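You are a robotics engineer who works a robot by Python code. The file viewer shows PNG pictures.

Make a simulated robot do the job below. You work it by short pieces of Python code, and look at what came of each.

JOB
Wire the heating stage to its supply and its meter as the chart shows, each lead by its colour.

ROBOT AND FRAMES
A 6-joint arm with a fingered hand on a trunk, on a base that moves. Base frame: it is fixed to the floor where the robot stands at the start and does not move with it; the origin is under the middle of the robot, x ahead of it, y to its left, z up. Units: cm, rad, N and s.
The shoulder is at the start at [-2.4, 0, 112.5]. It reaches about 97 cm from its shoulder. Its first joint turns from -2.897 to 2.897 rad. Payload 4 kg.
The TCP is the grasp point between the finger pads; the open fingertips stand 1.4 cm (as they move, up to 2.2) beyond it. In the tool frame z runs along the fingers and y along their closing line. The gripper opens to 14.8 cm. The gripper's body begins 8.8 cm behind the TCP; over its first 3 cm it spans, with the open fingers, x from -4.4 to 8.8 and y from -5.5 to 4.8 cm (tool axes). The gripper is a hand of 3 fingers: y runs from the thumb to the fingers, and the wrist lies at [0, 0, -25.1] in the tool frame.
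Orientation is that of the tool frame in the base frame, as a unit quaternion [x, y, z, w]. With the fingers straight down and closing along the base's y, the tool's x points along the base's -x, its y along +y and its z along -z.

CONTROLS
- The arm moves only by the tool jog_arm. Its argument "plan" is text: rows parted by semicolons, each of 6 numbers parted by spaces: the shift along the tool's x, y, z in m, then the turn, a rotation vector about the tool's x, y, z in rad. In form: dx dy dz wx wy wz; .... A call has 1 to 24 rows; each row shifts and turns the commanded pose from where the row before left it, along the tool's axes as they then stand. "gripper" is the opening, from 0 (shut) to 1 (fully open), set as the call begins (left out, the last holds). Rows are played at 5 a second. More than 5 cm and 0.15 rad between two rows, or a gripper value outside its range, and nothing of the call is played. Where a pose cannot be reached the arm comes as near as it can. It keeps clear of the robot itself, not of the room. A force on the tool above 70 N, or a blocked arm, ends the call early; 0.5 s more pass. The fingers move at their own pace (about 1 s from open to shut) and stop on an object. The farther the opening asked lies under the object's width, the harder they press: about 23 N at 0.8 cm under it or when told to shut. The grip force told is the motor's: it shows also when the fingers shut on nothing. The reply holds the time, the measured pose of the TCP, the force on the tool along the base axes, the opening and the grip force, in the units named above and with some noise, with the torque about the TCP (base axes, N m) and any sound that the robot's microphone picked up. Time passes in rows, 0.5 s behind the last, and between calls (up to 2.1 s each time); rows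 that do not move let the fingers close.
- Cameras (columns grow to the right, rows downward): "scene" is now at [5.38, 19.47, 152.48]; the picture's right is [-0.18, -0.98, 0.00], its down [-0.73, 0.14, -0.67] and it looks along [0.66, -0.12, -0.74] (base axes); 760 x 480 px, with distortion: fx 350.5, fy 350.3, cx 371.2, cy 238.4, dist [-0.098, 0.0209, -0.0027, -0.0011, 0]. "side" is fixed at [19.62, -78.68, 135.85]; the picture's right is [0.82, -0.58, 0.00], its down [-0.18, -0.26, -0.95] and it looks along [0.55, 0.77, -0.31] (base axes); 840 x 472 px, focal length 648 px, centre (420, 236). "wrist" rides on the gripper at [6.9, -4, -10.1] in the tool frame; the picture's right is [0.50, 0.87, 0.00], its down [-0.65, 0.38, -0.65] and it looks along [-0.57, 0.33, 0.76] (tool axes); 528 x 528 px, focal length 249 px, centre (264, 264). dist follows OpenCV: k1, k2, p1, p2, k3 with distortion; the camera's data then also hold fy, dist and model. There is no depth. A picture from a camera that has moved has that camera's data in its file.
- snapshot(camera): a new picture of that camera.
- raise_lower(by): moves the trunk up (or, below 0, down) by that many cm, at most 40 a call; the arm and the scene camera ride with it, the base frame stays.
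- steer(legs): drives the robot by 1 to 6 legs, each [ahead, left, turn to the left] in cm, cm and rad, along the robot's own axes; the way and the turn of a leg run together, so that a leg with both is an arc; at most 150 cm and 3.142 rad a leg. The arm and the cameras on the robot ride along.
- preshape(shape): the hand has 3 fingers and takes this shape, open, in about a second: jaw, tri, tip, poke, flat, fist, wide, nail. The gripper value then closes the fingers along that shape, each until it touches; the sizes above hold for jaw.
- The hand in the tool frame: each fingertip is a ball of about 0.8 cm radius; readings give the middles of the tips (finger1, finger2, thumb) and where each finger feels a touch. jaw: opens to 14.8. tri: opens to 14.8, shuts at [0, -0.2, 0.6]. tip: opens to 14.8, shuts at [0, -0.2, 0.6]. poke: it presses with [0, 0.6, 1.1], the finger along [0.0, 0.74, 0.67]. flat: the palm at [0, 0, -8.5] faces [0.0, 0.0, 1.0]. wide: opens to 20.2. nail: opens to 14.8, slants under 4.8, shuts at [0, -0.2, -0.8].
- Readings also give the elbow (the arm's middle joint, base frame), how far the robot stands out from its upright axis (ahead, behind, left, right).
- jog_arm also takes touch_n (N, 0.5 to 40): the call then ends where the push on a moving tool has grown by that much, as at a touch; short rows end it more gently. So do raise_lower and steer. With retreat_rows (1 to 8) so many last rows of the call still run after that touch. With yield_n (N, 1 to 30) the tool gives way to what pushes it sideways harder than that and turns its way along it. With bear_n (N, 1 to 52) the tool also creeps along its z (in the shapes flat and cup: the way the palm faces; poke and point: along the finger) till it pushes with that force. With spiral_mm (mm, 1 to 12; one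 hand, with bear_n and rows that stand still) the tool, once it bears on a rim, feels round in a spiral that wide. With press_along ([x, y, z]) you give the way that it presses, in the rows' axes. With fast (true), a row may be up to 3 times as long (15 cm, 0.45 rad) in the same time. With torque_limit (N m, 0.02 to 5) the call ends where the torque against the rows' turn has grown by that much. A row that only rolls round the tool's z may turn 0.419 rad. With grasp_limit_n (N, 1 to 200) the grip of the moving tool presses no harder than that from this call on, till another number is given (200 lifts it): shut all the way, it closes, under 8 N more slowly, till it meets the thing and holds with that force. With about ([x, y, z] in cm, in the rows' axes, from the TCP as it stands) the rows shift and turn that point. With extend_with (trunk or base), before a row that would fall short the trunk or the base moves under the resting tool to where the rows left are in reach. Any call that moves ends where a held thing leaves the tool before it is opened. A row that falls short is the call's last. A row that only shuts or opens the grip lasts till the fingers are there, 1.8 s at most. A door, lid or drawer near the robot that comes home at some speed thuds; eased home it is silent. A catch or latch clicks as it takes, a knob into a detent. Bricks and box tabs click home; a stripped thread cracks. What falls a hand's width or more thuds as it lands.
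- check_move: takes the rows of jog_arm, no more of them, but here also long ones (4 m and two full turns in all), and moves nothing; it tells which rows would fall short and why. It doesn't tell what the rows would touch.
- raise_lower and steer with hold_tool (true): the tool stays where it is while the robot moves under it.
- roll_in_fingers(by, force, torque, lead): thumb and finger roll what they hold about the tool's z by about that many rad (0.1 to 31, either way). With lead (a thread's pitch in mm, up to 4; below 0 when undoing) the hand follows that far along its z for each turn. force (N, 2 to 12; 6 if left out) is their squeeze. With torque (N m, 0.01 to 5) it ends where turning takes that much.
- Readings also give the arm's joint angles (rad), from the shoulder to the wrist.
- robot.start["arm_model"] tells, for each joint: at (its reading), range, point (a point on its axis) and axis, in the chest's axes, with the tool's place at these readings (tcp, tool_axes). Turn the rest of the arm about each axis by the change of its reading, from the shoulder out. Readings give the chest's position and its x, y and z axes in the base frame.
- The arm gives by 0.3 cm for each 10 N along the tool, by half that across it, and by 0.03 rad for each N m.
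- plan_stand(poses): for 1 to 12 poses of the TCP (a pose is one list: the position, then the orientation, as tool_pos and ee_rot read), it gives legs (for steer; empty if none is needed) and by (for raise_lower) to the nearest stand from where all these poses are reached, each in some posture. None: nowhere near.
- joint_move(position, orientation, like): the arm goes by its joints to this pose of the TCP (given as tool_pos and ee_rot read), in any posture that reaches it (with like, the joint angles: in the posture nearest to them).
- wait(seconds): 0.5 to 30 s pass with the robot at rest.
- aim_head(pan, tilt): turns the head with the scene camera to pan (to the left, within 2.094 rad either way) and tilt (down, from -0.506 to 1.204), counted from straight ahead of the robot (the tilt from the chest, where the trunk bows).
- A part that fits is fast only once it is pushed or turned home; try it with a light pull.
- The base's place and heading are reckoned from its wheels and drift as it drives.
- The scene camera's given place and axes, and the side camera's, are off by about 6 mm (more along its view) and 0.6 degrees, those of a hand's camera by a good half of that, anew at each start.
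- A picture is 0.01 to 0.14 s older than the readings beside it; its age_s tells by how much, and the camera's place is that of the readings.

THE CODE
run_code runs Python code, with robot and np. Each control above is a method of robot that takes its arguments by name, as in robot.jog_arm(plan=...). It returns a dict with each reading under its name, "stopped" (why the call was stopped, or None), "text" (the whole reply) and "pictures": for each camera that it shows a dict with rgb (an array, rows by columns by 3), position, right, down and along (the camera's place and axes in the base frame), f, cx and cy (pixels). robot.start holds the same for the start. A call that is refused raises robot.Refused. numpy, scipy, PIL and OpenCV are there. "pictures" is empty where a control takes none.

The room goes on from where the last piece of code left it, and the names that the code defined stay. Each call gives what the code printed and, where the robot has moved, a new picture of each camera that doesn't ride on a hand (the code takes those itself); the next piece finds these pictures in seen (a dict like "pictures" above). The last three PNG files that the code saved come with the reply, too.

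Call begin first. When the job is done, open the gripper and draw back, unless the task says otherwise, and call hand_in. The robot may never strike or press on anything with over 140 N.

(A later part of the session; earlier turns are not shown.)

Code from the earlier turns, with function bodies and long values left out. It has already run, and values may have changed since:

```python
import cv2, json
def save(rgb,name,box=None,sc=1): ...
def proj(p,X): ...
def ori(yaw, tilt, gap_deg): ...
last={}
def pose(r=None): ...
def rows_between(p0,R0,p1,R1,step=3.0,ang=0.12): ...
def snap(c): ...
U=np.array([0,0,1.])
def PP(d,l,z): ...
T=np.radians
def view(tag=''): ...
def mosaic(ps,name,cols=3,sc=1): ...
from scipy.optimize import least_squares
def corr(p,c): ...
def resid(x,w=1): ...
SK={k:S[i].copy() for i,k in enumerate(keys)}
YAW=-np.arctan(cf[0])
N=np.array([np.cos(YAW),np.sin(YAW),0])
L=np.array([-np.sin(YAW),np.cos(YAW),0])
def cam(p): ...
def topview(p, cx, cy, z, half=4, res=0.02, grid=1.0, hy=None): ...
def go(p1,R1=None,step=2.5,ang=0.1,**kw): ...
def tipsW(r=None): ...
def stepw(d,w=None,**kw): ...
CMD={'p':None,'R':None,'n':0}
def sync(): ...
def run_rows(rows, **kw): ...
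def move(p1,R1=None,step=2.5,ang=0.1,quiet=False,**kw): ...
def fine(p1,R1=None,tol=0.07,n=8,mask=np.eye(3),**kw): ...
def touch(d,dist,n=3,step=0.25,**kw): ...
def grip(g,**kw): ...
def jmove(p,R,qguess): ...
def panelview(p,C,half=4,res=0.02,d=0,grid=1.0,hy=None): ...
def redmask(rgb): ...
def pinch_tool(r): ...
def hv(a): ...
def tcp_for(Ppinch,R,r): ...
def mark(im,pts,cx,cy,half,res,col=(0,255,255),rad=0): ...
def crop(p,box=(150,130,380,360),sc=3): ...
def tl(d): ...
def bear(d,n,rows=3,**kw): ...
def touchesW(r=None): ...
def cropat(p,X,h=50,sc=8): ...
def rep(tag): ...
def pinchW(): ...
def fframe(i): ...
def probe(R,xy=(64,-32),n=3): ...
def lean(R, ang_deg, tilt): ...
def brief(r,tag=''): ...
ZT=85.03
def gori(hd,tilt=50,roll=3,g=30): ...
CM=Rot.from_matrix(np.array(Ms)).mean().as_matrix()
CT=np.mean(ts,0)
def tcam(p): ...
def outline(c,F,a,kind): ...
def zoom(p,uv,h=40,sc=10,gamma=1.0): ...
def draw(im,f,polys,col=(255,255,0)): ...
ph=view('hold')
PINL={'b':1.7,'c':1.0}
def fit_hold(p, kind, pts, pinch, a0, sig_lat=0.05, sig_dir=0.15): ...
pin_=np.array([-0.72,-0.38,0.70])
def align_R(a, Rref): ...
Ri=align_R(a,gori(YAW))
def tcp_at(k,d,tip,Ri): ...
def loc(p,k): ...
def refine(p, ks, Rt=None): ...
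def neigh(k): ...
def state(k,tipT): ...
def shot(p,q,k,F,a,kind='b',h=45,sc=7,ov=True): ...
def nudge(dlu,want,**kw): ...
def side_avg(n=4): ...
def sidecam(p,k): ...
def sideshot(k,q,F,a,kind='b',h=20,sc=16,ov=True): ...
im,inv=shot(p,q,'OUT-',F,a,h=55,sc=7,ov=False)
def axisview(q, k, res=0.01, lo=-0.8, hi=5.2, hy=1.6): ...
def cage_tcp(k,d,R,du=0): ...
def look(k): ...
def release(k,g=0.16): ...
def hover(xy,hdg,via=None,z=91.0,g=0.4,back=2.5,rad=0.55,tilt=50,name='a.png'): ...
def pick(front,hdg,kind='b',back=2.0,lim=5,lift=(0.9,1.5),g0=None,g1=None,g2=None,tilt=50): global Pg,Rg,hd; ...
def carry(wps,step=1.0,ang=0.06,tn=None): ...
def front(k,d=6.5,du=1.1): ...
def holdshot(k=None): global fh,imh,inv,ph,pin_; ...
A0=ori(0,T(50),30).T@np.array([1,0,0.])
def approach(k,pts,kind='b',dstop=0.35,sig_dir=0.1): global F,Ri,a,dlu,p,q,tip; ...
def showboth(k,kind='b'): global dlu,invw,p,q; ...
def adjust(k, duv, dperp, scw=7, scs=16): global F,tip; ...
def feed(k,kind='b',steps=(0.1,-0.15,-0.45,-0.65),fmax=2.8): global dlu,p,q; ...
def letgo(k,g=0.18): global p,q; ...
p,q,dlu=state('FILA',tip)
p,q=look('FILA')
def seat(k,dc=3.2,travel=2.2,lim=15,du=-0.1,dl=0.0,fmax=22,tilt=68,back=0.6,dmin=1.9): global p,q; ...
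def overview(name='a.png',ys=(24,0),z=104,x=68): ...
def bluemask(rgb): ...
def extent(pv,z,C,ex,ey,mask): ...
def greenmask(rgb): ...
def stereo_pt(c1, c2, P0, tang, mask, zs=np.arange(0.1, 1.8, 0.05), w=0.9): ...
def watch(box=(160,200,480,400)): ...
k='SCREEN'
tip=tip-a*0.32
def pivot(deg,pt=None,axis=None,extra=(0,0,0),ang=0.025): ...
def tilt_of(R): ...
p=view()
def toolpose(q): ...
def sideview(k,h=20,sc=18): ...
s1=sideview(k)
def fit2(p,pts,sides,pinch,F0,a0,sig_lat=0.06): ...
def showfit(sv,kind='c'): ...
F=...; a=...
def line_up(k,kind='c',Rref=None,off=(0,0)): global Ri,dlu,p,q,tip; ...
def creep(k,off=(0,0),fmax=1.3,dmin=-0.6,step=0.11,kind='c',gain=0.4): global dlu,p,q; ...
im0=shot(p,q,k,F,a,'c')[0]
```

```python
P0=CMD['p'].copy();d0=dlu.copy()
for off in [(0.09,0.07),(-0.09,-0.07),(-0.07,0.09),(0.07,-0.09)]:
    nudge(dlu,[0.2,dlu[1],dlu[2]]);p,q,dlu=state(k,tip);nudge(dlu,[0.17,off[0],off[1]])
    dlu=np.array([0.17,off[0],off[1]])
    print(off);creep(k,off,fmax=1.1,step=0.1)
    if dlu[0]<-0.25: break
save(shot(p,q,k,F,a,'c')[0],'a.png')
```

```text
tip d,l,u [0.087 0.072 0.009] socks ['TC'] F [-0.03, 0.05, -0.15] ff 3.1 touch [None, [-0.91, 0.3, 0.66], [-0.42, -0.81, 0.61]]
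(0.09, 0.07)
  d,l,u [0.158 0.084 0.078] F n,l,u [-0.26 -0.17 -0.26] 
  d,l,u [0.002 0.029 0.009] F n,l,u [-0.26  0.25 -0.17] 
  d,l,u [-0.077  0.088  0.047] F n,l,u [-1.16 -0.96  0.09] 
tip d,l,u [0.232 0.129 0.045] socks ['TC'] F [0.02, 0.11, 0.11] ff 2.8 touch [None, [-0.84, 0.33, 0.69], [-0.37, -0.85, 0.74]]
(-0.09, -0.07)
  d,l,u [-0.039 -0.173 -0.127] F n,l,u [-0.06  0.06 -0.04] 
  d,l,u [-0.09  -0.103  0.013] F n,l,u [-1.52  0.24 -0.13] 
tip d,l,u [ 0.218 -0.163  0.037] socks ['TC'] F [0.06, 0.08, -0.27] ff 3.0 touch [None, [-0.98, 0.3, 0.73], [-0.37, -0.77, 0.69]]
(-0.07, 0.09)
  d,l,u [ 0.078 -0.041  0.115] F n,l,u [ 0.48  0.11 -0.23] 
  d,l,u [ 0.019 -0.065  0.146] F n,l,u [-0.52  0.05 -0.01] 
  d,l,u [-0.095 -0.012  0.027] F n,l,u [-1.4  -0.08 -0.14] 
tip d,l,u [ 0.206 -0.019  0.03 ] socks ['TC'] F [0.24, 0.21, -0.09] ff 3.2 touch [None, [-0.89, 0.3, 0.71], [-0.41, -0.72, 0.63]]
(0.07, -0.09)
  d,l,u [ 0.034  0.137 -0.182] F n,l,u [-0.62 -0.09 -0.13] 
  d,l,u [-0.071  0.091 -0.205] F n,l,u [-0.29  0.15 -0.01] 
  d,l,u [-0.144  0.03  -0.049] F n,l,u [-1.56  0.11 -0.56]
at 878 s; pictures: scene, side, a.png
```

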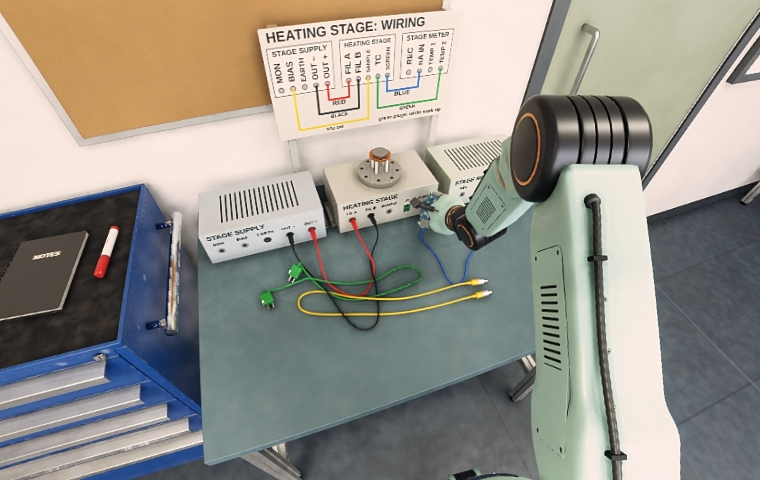

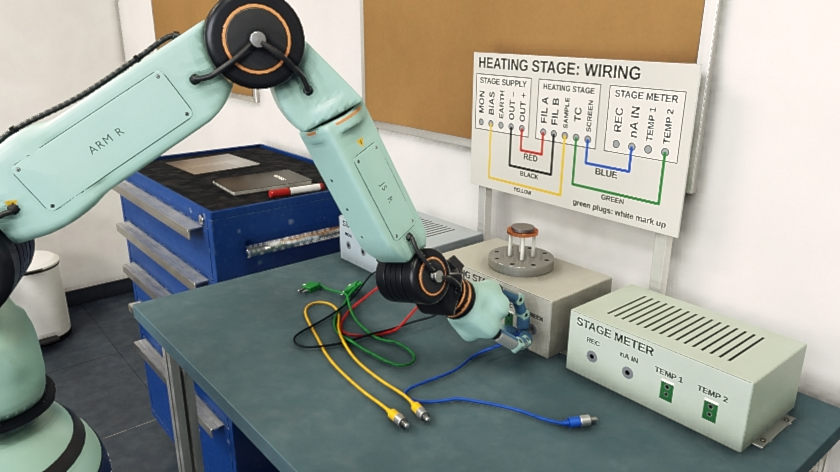

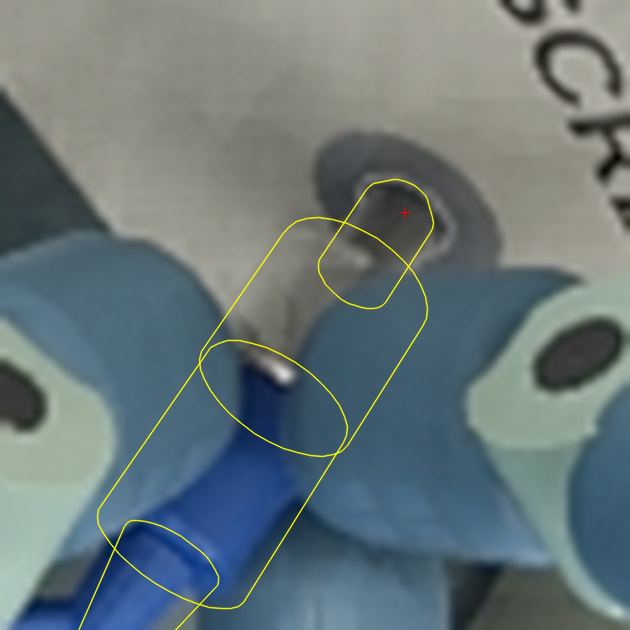

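```python
ims=[]
for off in [(-0.06,-0.17),(-0.15,-0.28),(0.05,-0.28)]:
    nudge(dlu,[0.2,dlu[1],dlu[2]]);p,q,dlu=state(k,tip);nudge(dlu,[0.17,off[0],off[1]])
    dlu=np.array([0.17,off[0],off[1]])
    print(off);creep(k,off,fmax=1.1,step=0.1);ims.append(shot(p,q,k,F,a,'c',ov=False)[0])
    if dlu[0]<-0.25: break
mosaic(ims,'a.png',len(ims))
```

```text
tip d,l,u [ 0.033 -0.009 -0.112] socks ['TC'] F [0.19, -0.38, -0.23] ff 1.4 touch [None, [-0.88, 0.19, 0.81], [-0.47, -0.85, 0.8]]
(-0.06, -0.17)
  d,l,u [ 0.161 -0.04  -0.171] F n,l,u [-0.18 -0.09  0.02] 
  d,l,u [ 0.091 -0.067 -0.161] F n,l,u [ 0.08 -0.22 -0.35] 
  d,l,u [-0.018 -0.109 -0.191] F n,l,u [-0.59  0.2  -0.02] 
  d,l,u [-0.01  -0.031 -0.079] F n,l,u [-2.01 -0.36  0.1 ] 
tip d,l,u [ 0.183  0.03  -0.014] socks ['TC'] F [0.0, 0.03, -0.17] ff 1.5 touch [None, [-0.87, 0.2, 0.66], [-0.5, -0.77, 0.67]]
(-0.15, -0.28)
  d,l,u [-0.034 -0.253 -0.445] F n,l,u [ 0.17  0.05 -0.25] 
  d,l,u [-0.155 -0.188 -0.453] F n,l,u [ 0.02  0.1  -0.15] 
  d,l,u [-0.176 -0.197 -0.38 ] F n,l,u [-0.25  0.07 -0.01] 
  d,l,u [-0.201 -0.214 -0.301] F n,l,u [-0.36 -0.14 -0.13] 
  d,l,u [-0.289 -0.249 -0.304] F n,l,u [-0.13  0.04 -0.13] 
  d,l,u [-0.462 -0.243 -0.282] F n,l,u [ 0.04 -0.15  0.1 ] 
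  d,l,u [-0.607 -0.182 -0.322] F n,l,u [-0.14  0.29  0.27]
at 893 s; pictures: scene, side, a.png
```

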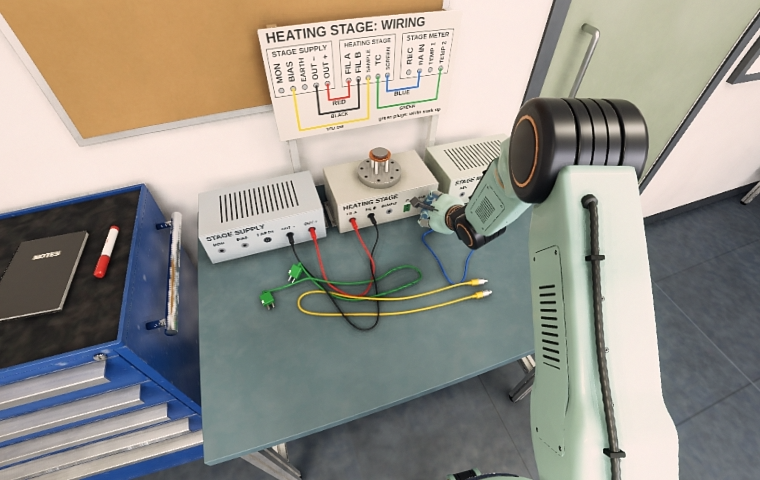

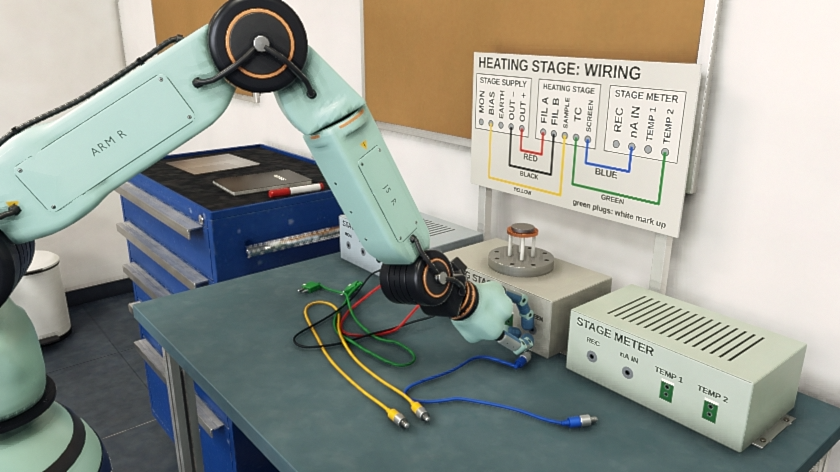

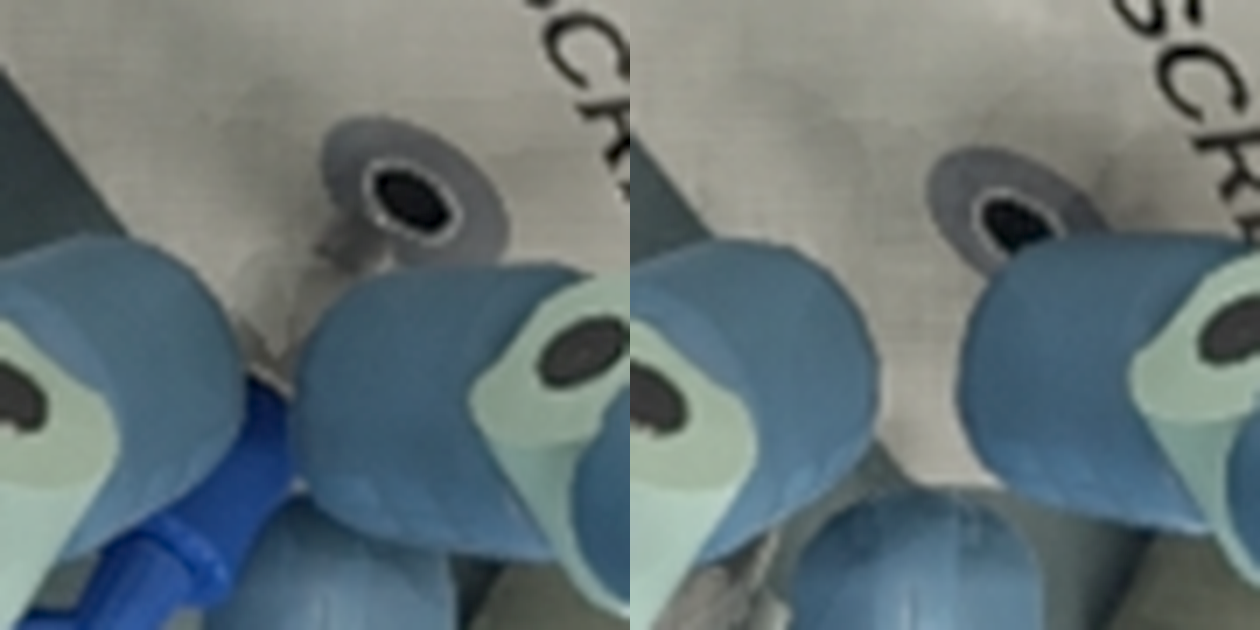

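```python
move(CMD['p']-N*3+U*0.8,step=0.6,quiet=True)
c=hover((85.5,-14),0,z=92.0,back=4.0,rad=0.7)
```

```text
-> [ 81.5 -14.   96. ] q [ 0.323  0.536  1.937 -0.806 -0.429  1.667] min|j6| 0.43 margin 0.63 jump 0.11 e 0.0000
  -> [ 81.5 -14.   92. ] q [ 0.32   0.623  1.929 -0.689 -0.486  1.54 ] min|j6| 0.45 margin 0.63 jump 0.05 e 0.0000
 p [81.53, -13.8, 91.98] F [0.0, -0.3, 0.5] op 5.75 ff 0.0
at 897 s; pictures: scene, side, a.png
```

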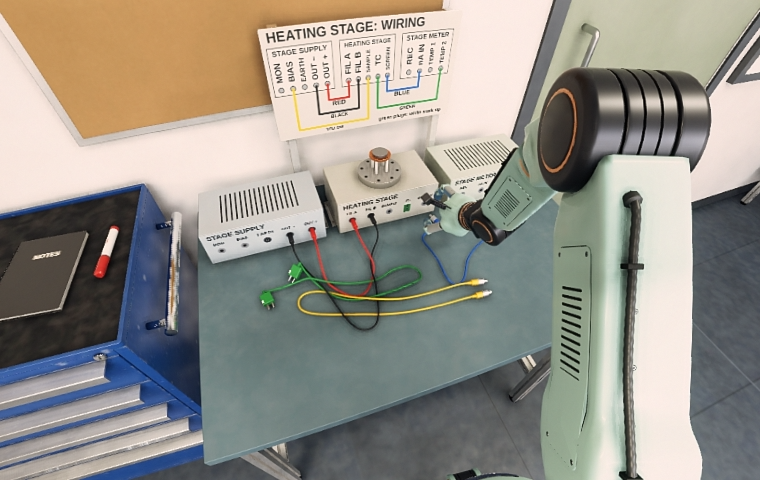

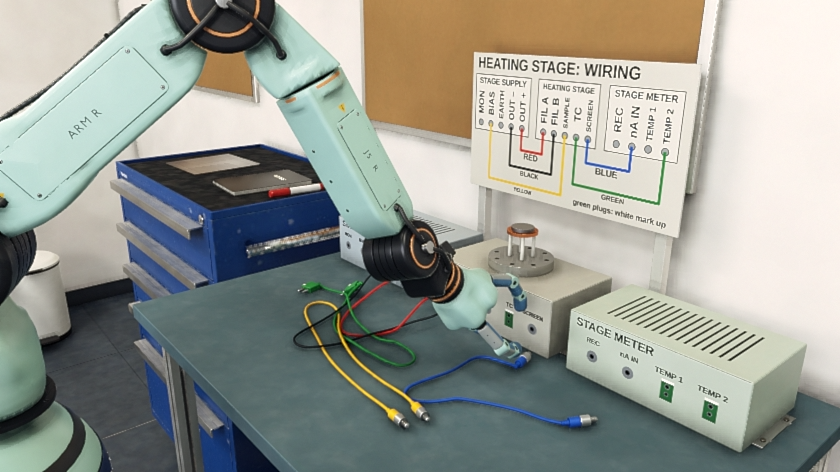

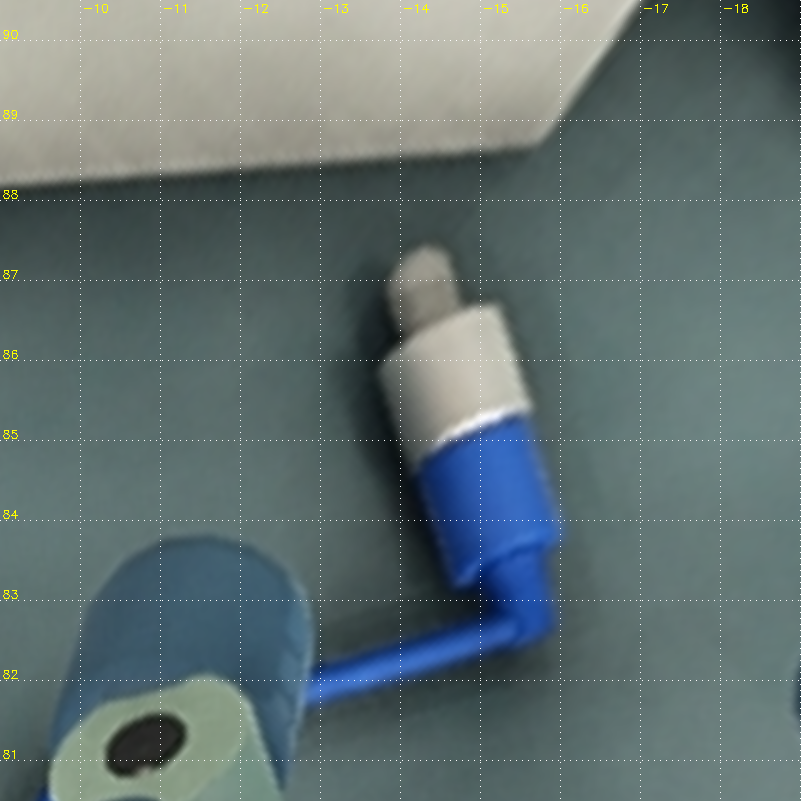

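```python
move([82.5,-15.5,90.5],gori(T(16.5),50,2),gripper=0.17,quiet=True)
pick((86.3,-14.5),16.5,kind='c',back=2.15,g0=0.17,g1=0.135,g2=0.073,lift=(0.9,1.0))
if last.get('touch'):
    move(CMD['p']-hv(T(16))*2.5+U*0.6,step=0.4,quiet=True)
    carry([(np.array([77,-19,89.5]),gori(T(-15),50,2)),(np.array([72.5,-24.5,89.5]),gori(T(-45),50,2))],step=0.7,ang=0.05)
    holdshot()
    save(topview(cam(ph),74,-26,ZT+0.2,8,0.018),'a.png')
```

```text
err 0.18/0.004 p [84.39, -15.25, 87.8] F [-0.5, -0.4, 0.1] op 2.51 ff 0.0  
down z 87.06 op 2.40 ff 0.0 F [-0.45, -0.29, 3.73] 
    tips [[1.82, 1.05, 0.63], [-1.74, 0.94, 0.61], [-0.02, -1.99, 0.66]] 
    touch [None, [-2.47, 0.88, 1.14], [-0.52, -2.29, 1.53]] 
    W [None, [84.83, -17.05, 84.96], [84.13, -13.37, 84.92]] tipz [88.27  85.815 85.92 ]
down z 86.69 op 1.56 ff 0.3 F [-0.3, 1.23, 6.18] 
    tips [[1.32, 0.84, 0.63], [-1.18, 0.91, 0.61], [-0.05, -1.37, 0.52]] 
    touch [None, [-1.47, 0.49, 0.83], [-0.39, -1.36, 1.11]] 
    W [None, [84.49, -16.25, 85.33], [84.09, -14.13, 85.23]] tipz [87.489 85.819 85.836]
closed z 86.64 op 1.35 ff 5.3 F [-1.42, 0.82, 4.91] 
    tips [[0.67, 0.4, 0.34], [-1.11, 0.92, 0.48], [0.05, -1.38, 0.54]] 
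    touch [[0.32, 0.33, 1.07], [-0.92, 0.36, 0.53], [-0.41, -0.96, 0.92]] 
    W [[85.27, -14.96, 86.29], [84.41, -15.88, 85.8], [84.16, -14.48, 85.43]] tipz [87.023 85.901 85.84 ]
lift z 87.32 op 1.25 ff 2.8 F [0.14, 0.17, -0.29] 
    tips [[0.84, 0.51, 0.42], [-1.07, 0.86, 0.63], [-0.03, -1.39, 0.6]] 
    touch [None, [-0.95, 0.38, 0.57], [-0.36, -0.93, 0.66]] 
    W [None, [84.68, -15.78, 86.44], [84.25, -14.41, 86.32]] tipz [87.805 86.491 86.424]
lift z 88.32 op 1.25 ff 2.8 F [-0.01, -0.24, -0.46] 
    tips [[0.84, 0.51, 0.42], [-1.07, 0.86, 0.63], [-0.03, -1.39, 0.6]] 
    touch [None, [-0.84, 0.27, 0.61], [-0.42, -0.9, 0.63]] 
    W [None, [84.65, -15.81, 87.45], [84.18, -14.67, 87.31]] tipz [88.805 87.49  87.425]
  -> [ 77.  -19.   89.5] q [ 0.343  0.633  2.055 -0.211 -0.555  1.239] min|j6| 0.55 margin 0.51 jump 0.10 e 0.0000
  -> [ 72.5 -24.5  89.5] q [ 0.27   0.621  2.081  0.65  -0.591  0.887] min|j6| 0.56 margin 0.47 jump 0.10 e 0.0000
err 0.11/0.005 p [76.97, -18.91, 89.45] F [-0.6, 0.2, -0.4] op 1.25 ff 2.7  {'touch': [None, [-0.86, 0.28, 0.69], [-0.4, -0.99, 0.73]]}
err 0.04/0.004 p [72.48, -24.47, 89.51] F [0.1, 0.2, -0.1] op 1.25 ff 3.0  {'touch': [None, [-0.92, 0.27, 0.71], [-0.37, -0.96, 0.67]]}
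pinch [-0.663 -0.352  0.695] ff 2.5 [None, [-0.91, 0.19, 0.7], [-0.47, -0.87, 0.81]]
at 922 s; pictures: scene, side, b.png, a.png
```

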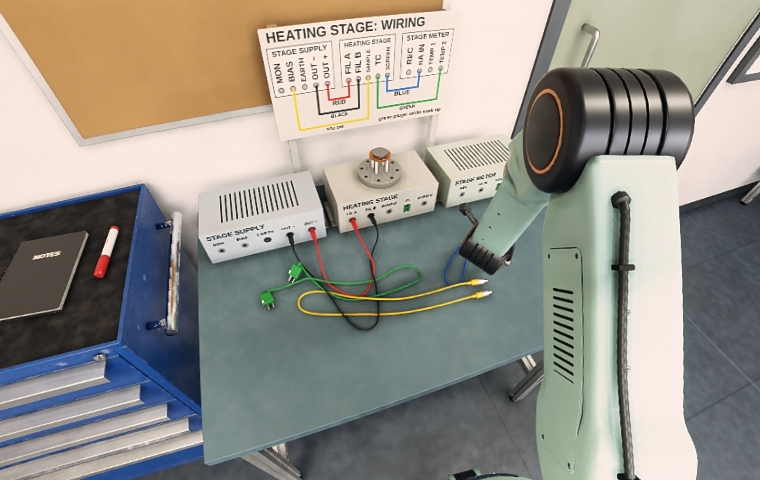

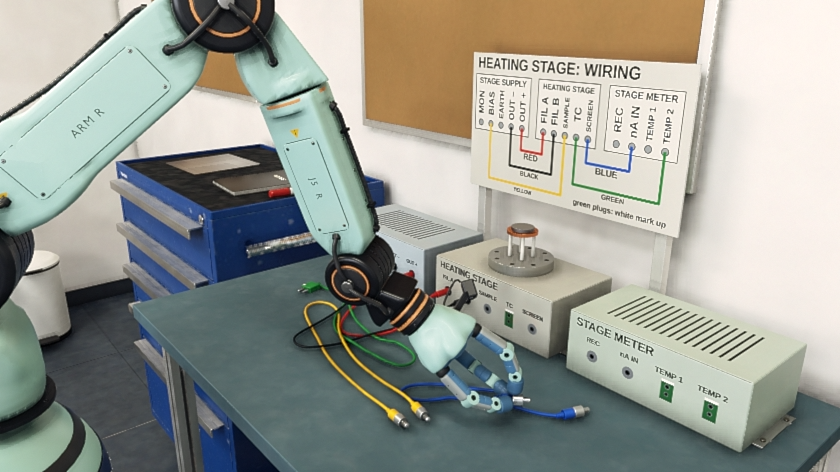

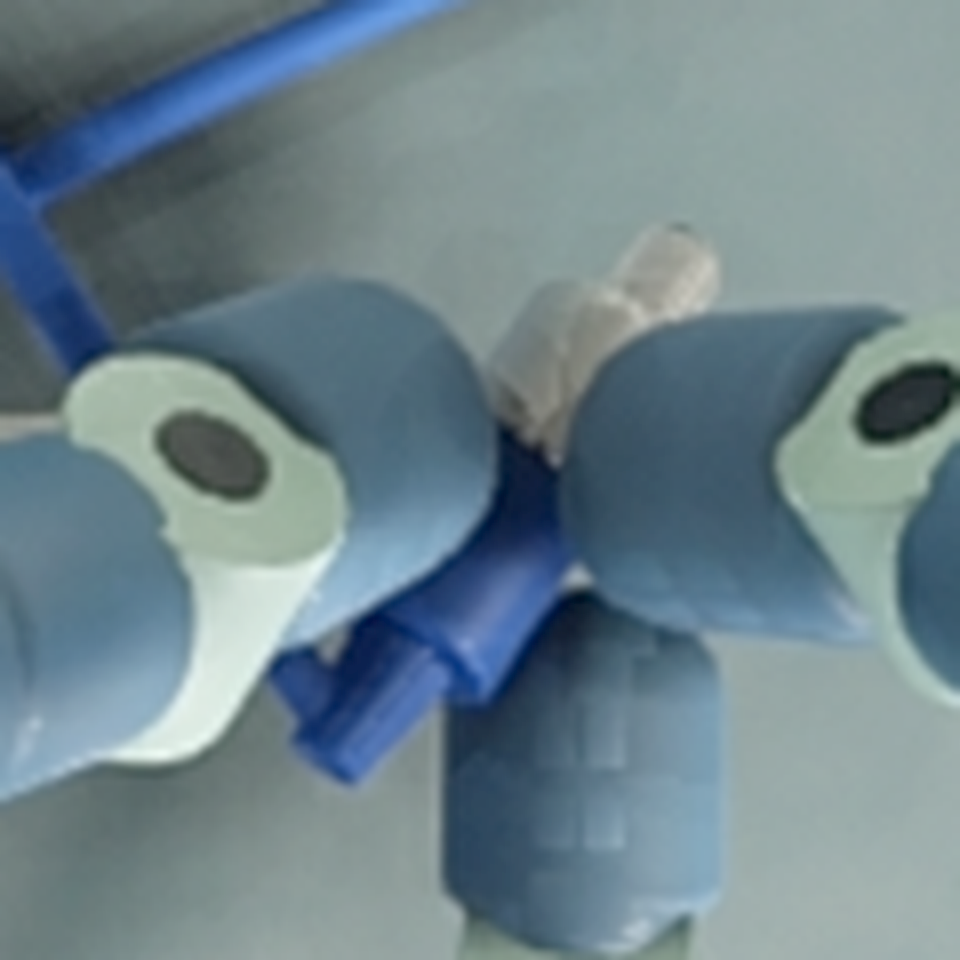

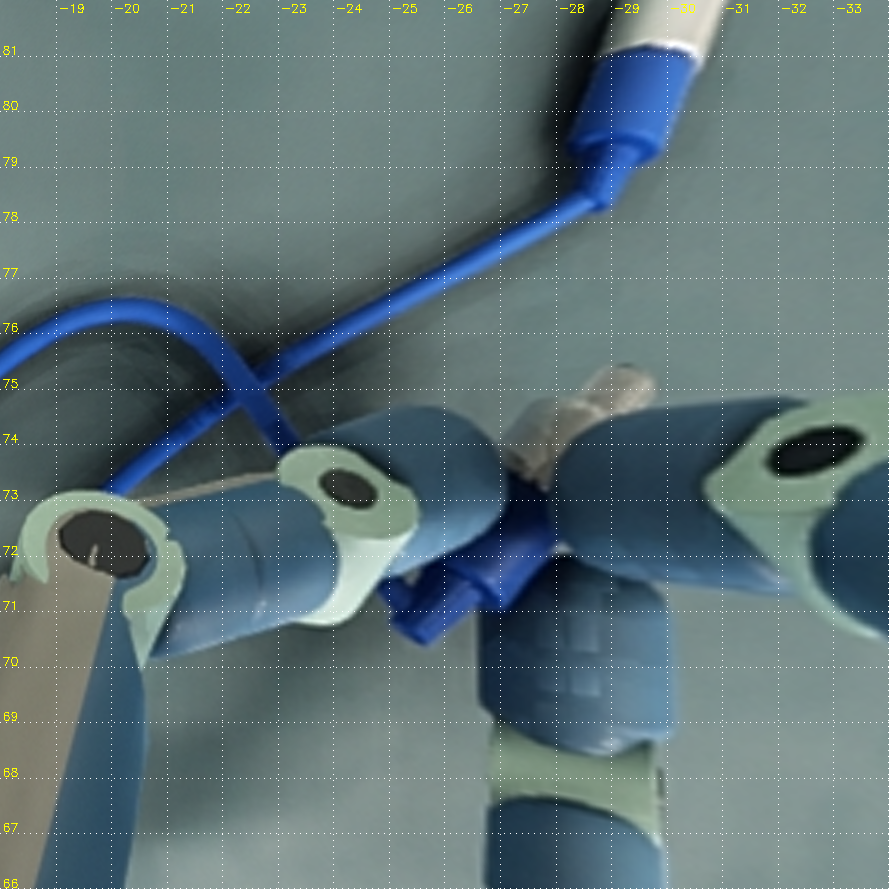

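```python
F,a=fit_hold(ph,'c',[(0.9,inv((676,265))),(-3.0,inv((412,655))),(-3.9,inv((330,755)))],pin_,A0,sig_dir=0.15)
hdg=T(-61);Rg=gori(hdg,52,0)
def put_above(xy,z,R): return np.array([xy[0],xy[1],z])-R@pin_
move(put_above((76.05,-24.3),ZT+2.4,Rg),Rg,step=0.4,ang=0.04)
p=view();c=cam(p);tp,tR=p['tool']
im=topview(c,76.5,-25,ZT+0.25,6,0.015)
def mark(im,X,cx,cy,half,res,col=(255,0,0)):
    cv2.drawMarker(im,(int((cy+half-X[1])/res),int((cx+half-X[0])/res)),col,cv2.MARKER_CROSS,12,1)
for s_ in (1,0,-1,-2,-3,-3.9): mark(im,CMD['p']+CMD['R']@(F+a*s_),76.5,-25,6,0.015)
save(im,'a.png');print(CMD['p']+CMD['R']@F,CMD['R']@a)
```

```text
fit F [0.44  0.258 2.492] a [0.492 0.27  0.828] yaw/pitch dev deg [-0.709  5.906] pinch s -2.19 res [ 0.3  0.1 -1.4 -0.5  1.   0.4 -0.1  0.2 -0.1  0.3]
err 0.06/0.007 p [76.08, -24.19, 88.47] F [-0.2, 0.3, -0.2] op 1.26 ff 3.2  {'touch': [None, [-0.95, 0.28, 0.6], [-0.41, -0.93, 0.69]]}
[ 77.144 -26.2    87.319] [ 0.495 -0.866 -0.068]
at 925 s; pictures: scene, side, a.png
```

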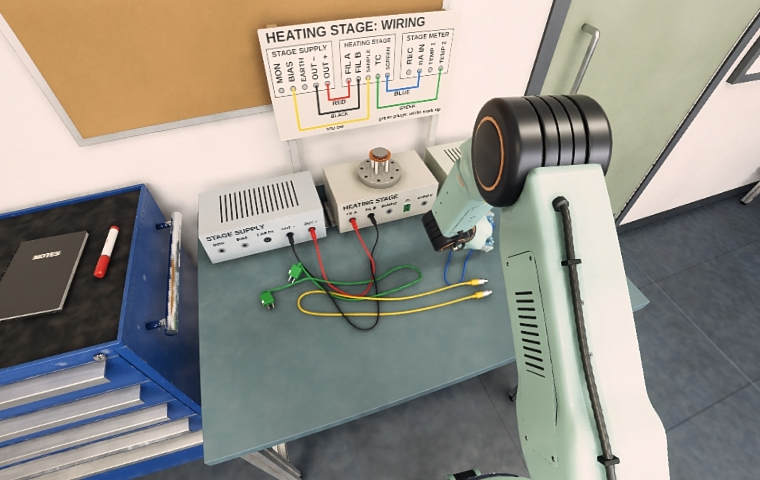

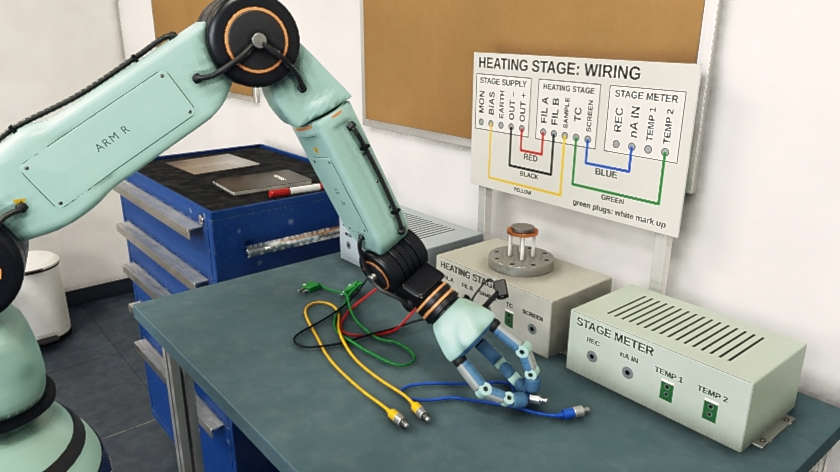

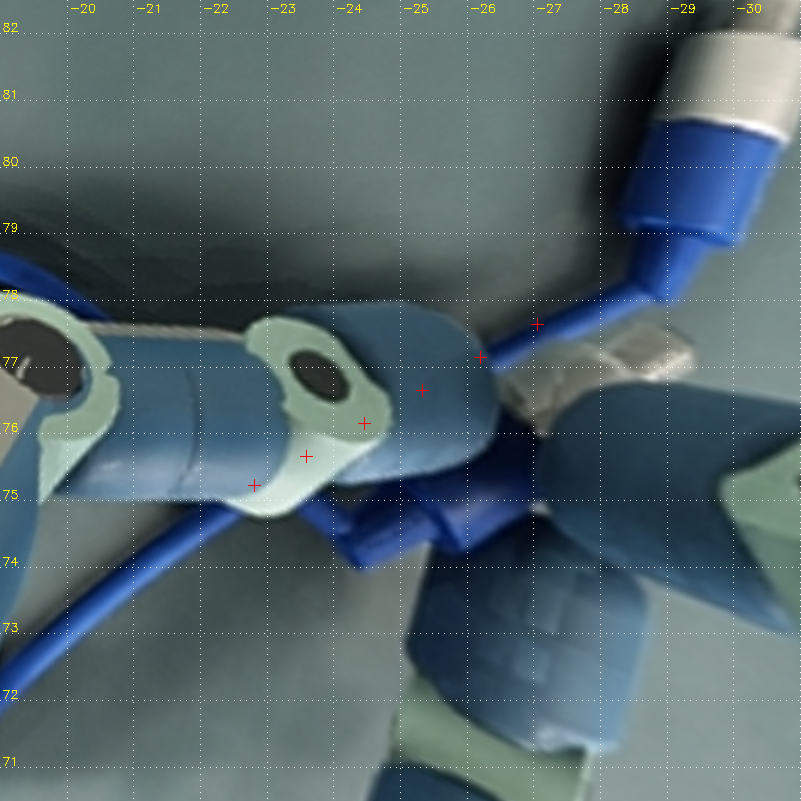

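```python
move(CMD['p']+np.array([-0.06,-0.03,-1.0]),step=0.3,quiet=True)
rep('above')
ims=[crop(snap('wrist'),(180,160,340,320),4)]
run_rows([[0]*6]*8,bear_n=2.5,press_along=tl(-U));rep('down')
ims.append(crop(snap('wrist'),(180,160,340,320),4))
run_rows([[0]*6]*8,bear_n=6,press_along=tl(-U));rep('down')
ims.append(crop(snap('wrist'),(180,160,340,320),4))
sd=side_avg();ims.append(cv2.resize(crop(sd,(480,365,560,445),8),(640,640)))
mosaic(ims,'a.png',2)
```

```text
above z 87.55 op 1.30 ff 3.0 F [0.0, 0.03, -0.31] 
    tips [[0.84, 0.51, 0.42], [-1.08, 0.88, 0.47], [-0.01, -1.29, 0.55]] 
    touch [None, [-1.06, 0.31, 0.61], [-0.36, -0.79, 0.75]] 
    W [None, [75.14, -24.77, 86.58], [76.35, -24.26, 86.53]] tipz [88.063 86.875 86.692]
down z 87.09 op 1.35 ff 3.1 F [-0.42, 0.03, 2.37] 
    tips [[0.84, 0.51, 0.42], [-1.01, 0.87, 0.48], [-0.01, -1.29, 0.55]] 
    touch [None, [-0.89, 0.44, 0.62], [-0.4, -0.83, 0.78]] 
    W [None, [75.34, -24.68, 86.28], [76.51, -24.03, 86.01]] tipz [87.603 86.454 86.23 ]
down z 86.86 op 1.22 ff 3.7 F [-2.03, -0.2, 5.74] 
    tips [[0.94, 0.65, 0.4], [-1.07, 1.08, 0.45], [0.0, -1.23, 0.51]] 
    touch [[0.71, 0.45, 1.29], [-0.87, 0.41, 0.57], [-0.39, -0.66, 0.71]] 
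    W [[76.6, -25.69, 86.73], [75.24, -24.82, 86.08], [76.28, -24.28, 85.89]] tipz [87.515 86.287 86.055]
at 931 s; pictures: scene, side, a.png
```

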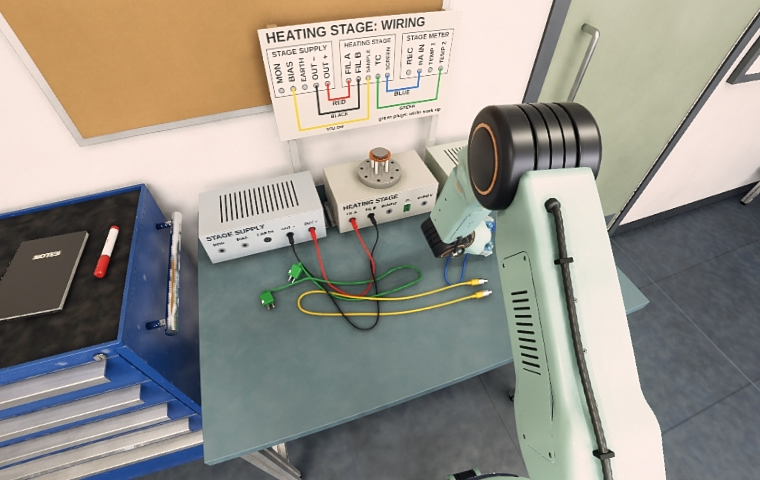

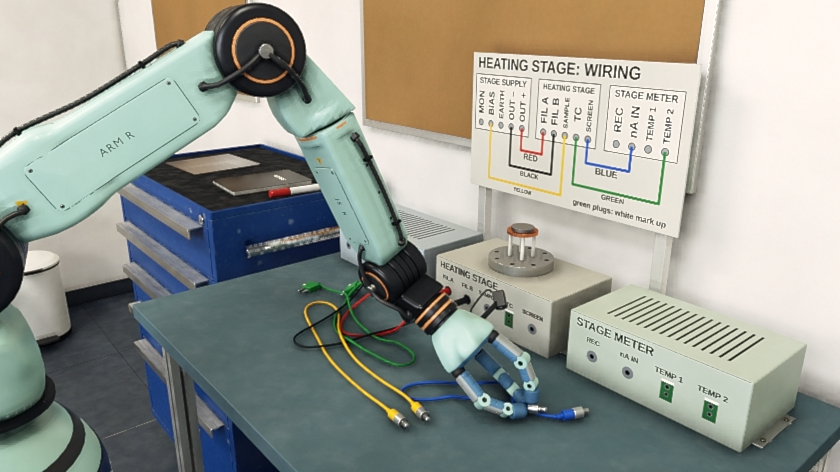

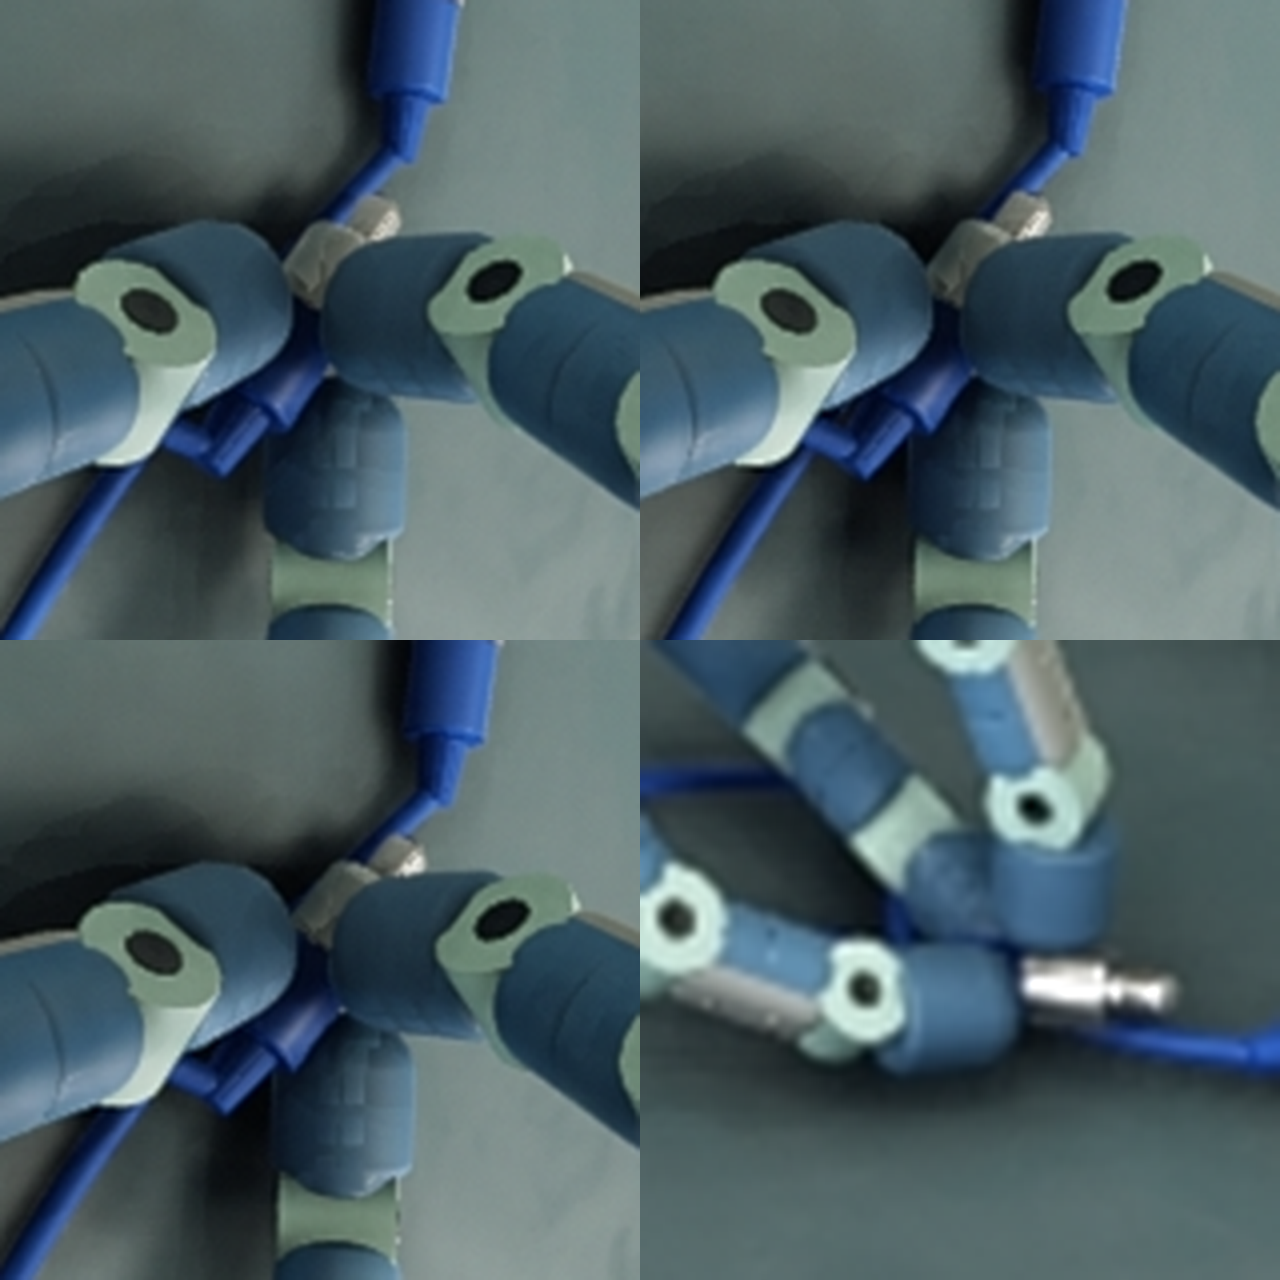

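```python
run_rows([[0]*6]*8,gripper=0.115,bear_n=3,press_along=tl(-U));rep('opened')
ims=[crop(snap('wrist'),(180,160,340,320),4)]
R1=gori(hdg,60,2);pt=np.array([-0.72,-0.42,0.58]);P=CMD['p']+CMD['R']@pt+U*0.05
move(P-R1@pt,R1,step=0.1,ang=0.03,quiet=True)
run_rows([[0]*6]*8,bear_n=5,press_along=tl(-U));rep('flat')
ims.append(crop(snap('wrist'),(180,160,340,320),4))
sd=side_avg();ims.append(cv2.resize(crop(sd,(480,365,560,445),8),(640,640)))
mosaic(ims,'a.png',2)
```

```text
opened z 86.84 op 1.71 ff 0.1 F [-0.41, -0.12, 2.26] 
    tips [[1.13, 0.8, 0.38], [-1.21, 1.08, 0.52], [-0.03, -1.5, 0.47]] 
    touch [None, None, [-0.51, -1.65, 1.39]] 
    W [None, None, [77.09, -24.04, 84.98]] tipz [87.693 86.125 85.934]
flat z 86.64 op 1.57 ff 0.1 F [-0.07, 0.59, 6.21] 
    tips [[1.13, 0.8, 0.38], [-1.14, 1.14, 0.49], [0.0, -1.43, 0.46]] 
    touch [None, [-3.33, 1.49, -0.46], [-0.49, -1.45, 1.44]] 
    W [None, [72.63, -24.16, 84.9], [77.14, -24.14, 84.97]] tipz [87.636 85.971 85.841]
at 937 s; pictures: scene, side, a.png
```

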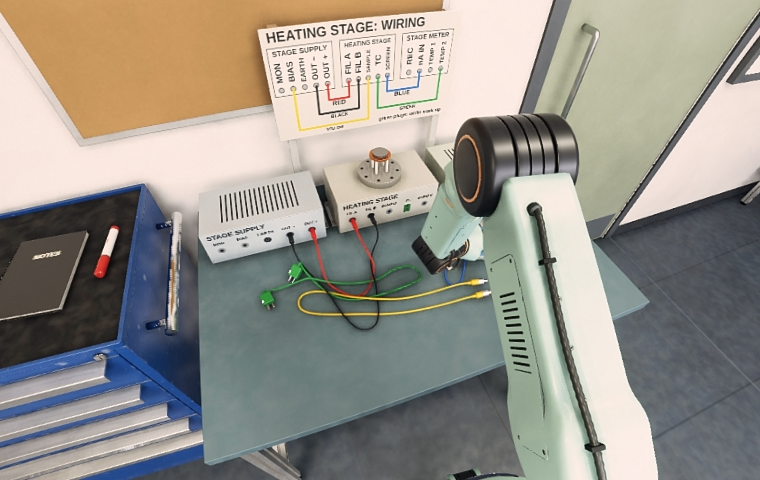

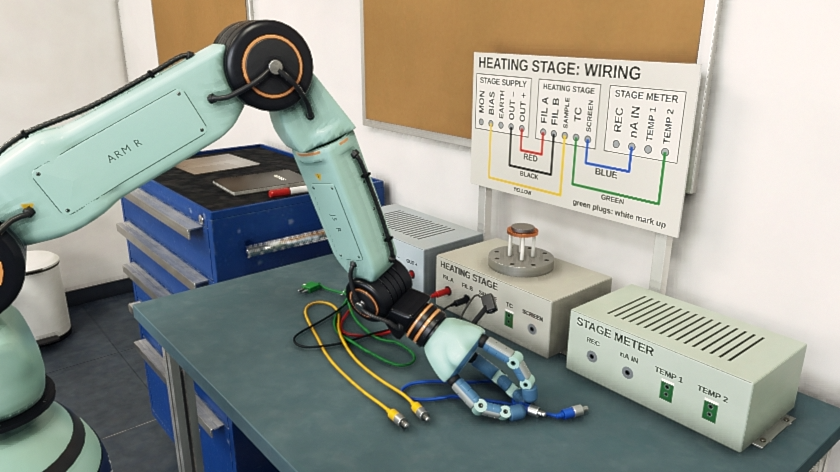

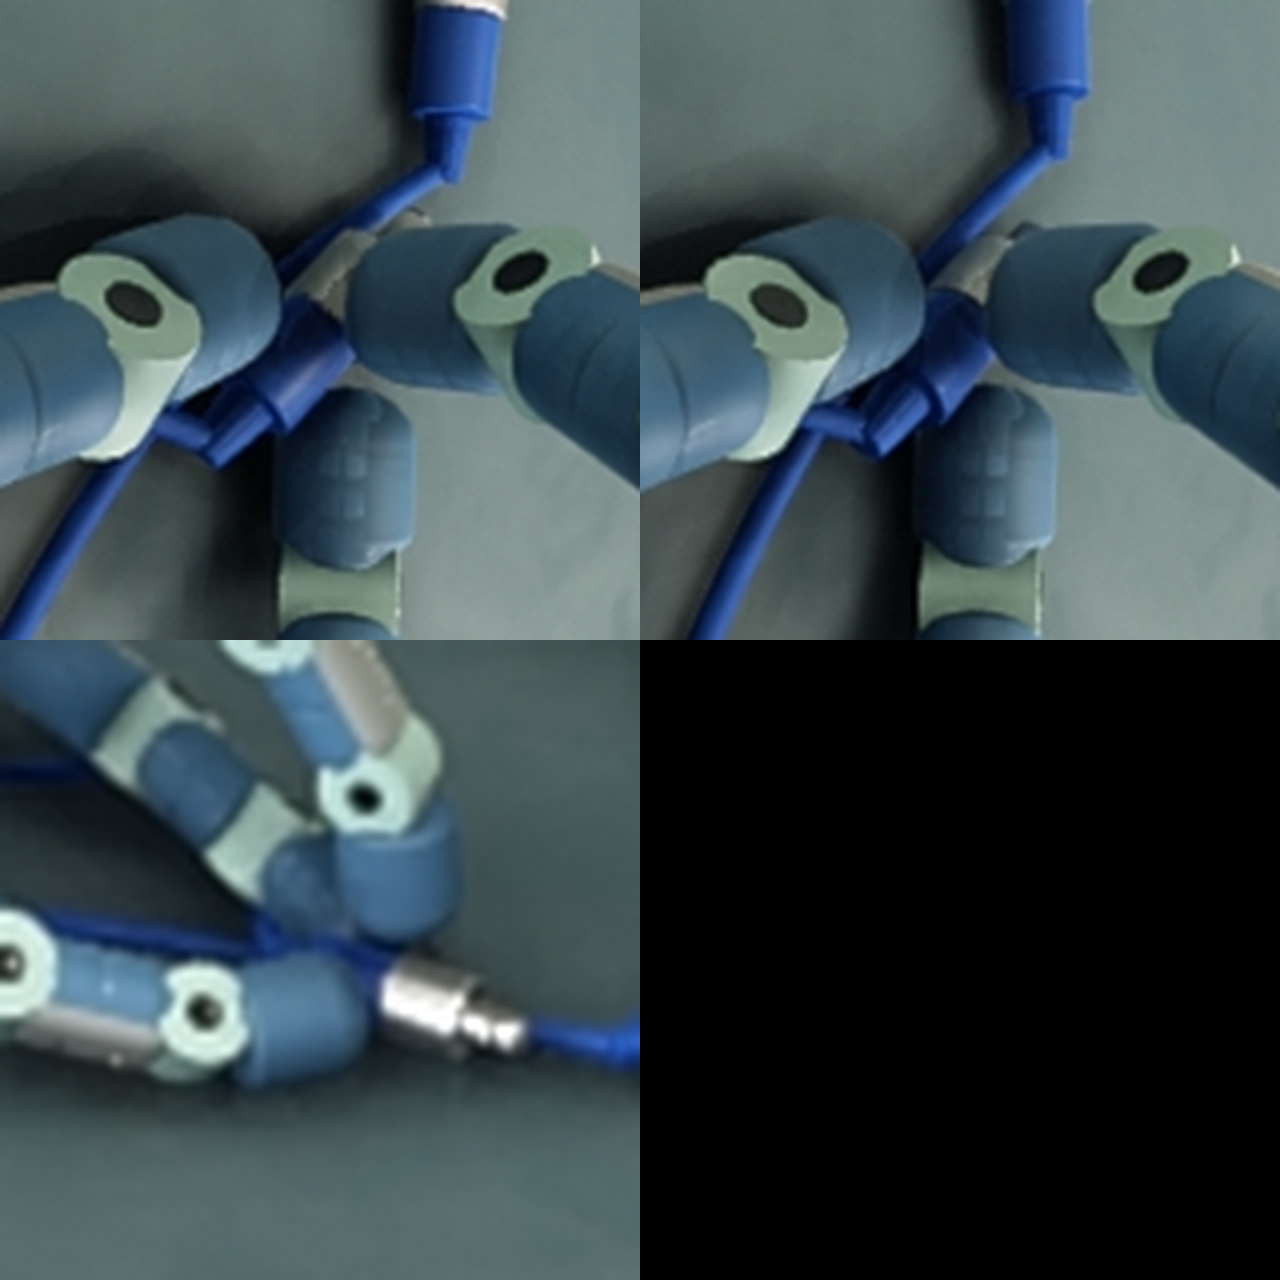

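```python
s2=sideview(k)
imh,fh,inv=zoom(s2['p'],(260,245),h=50,sc=9,gamma=0.7);save(imh,'b.png')
mosaic([s2['im'],s2['raw']],'a.png',2)
```

```text
[] [-0.009  0.023  0.034]
at 938 s; pictures: scene, side, b.png, a.png
```

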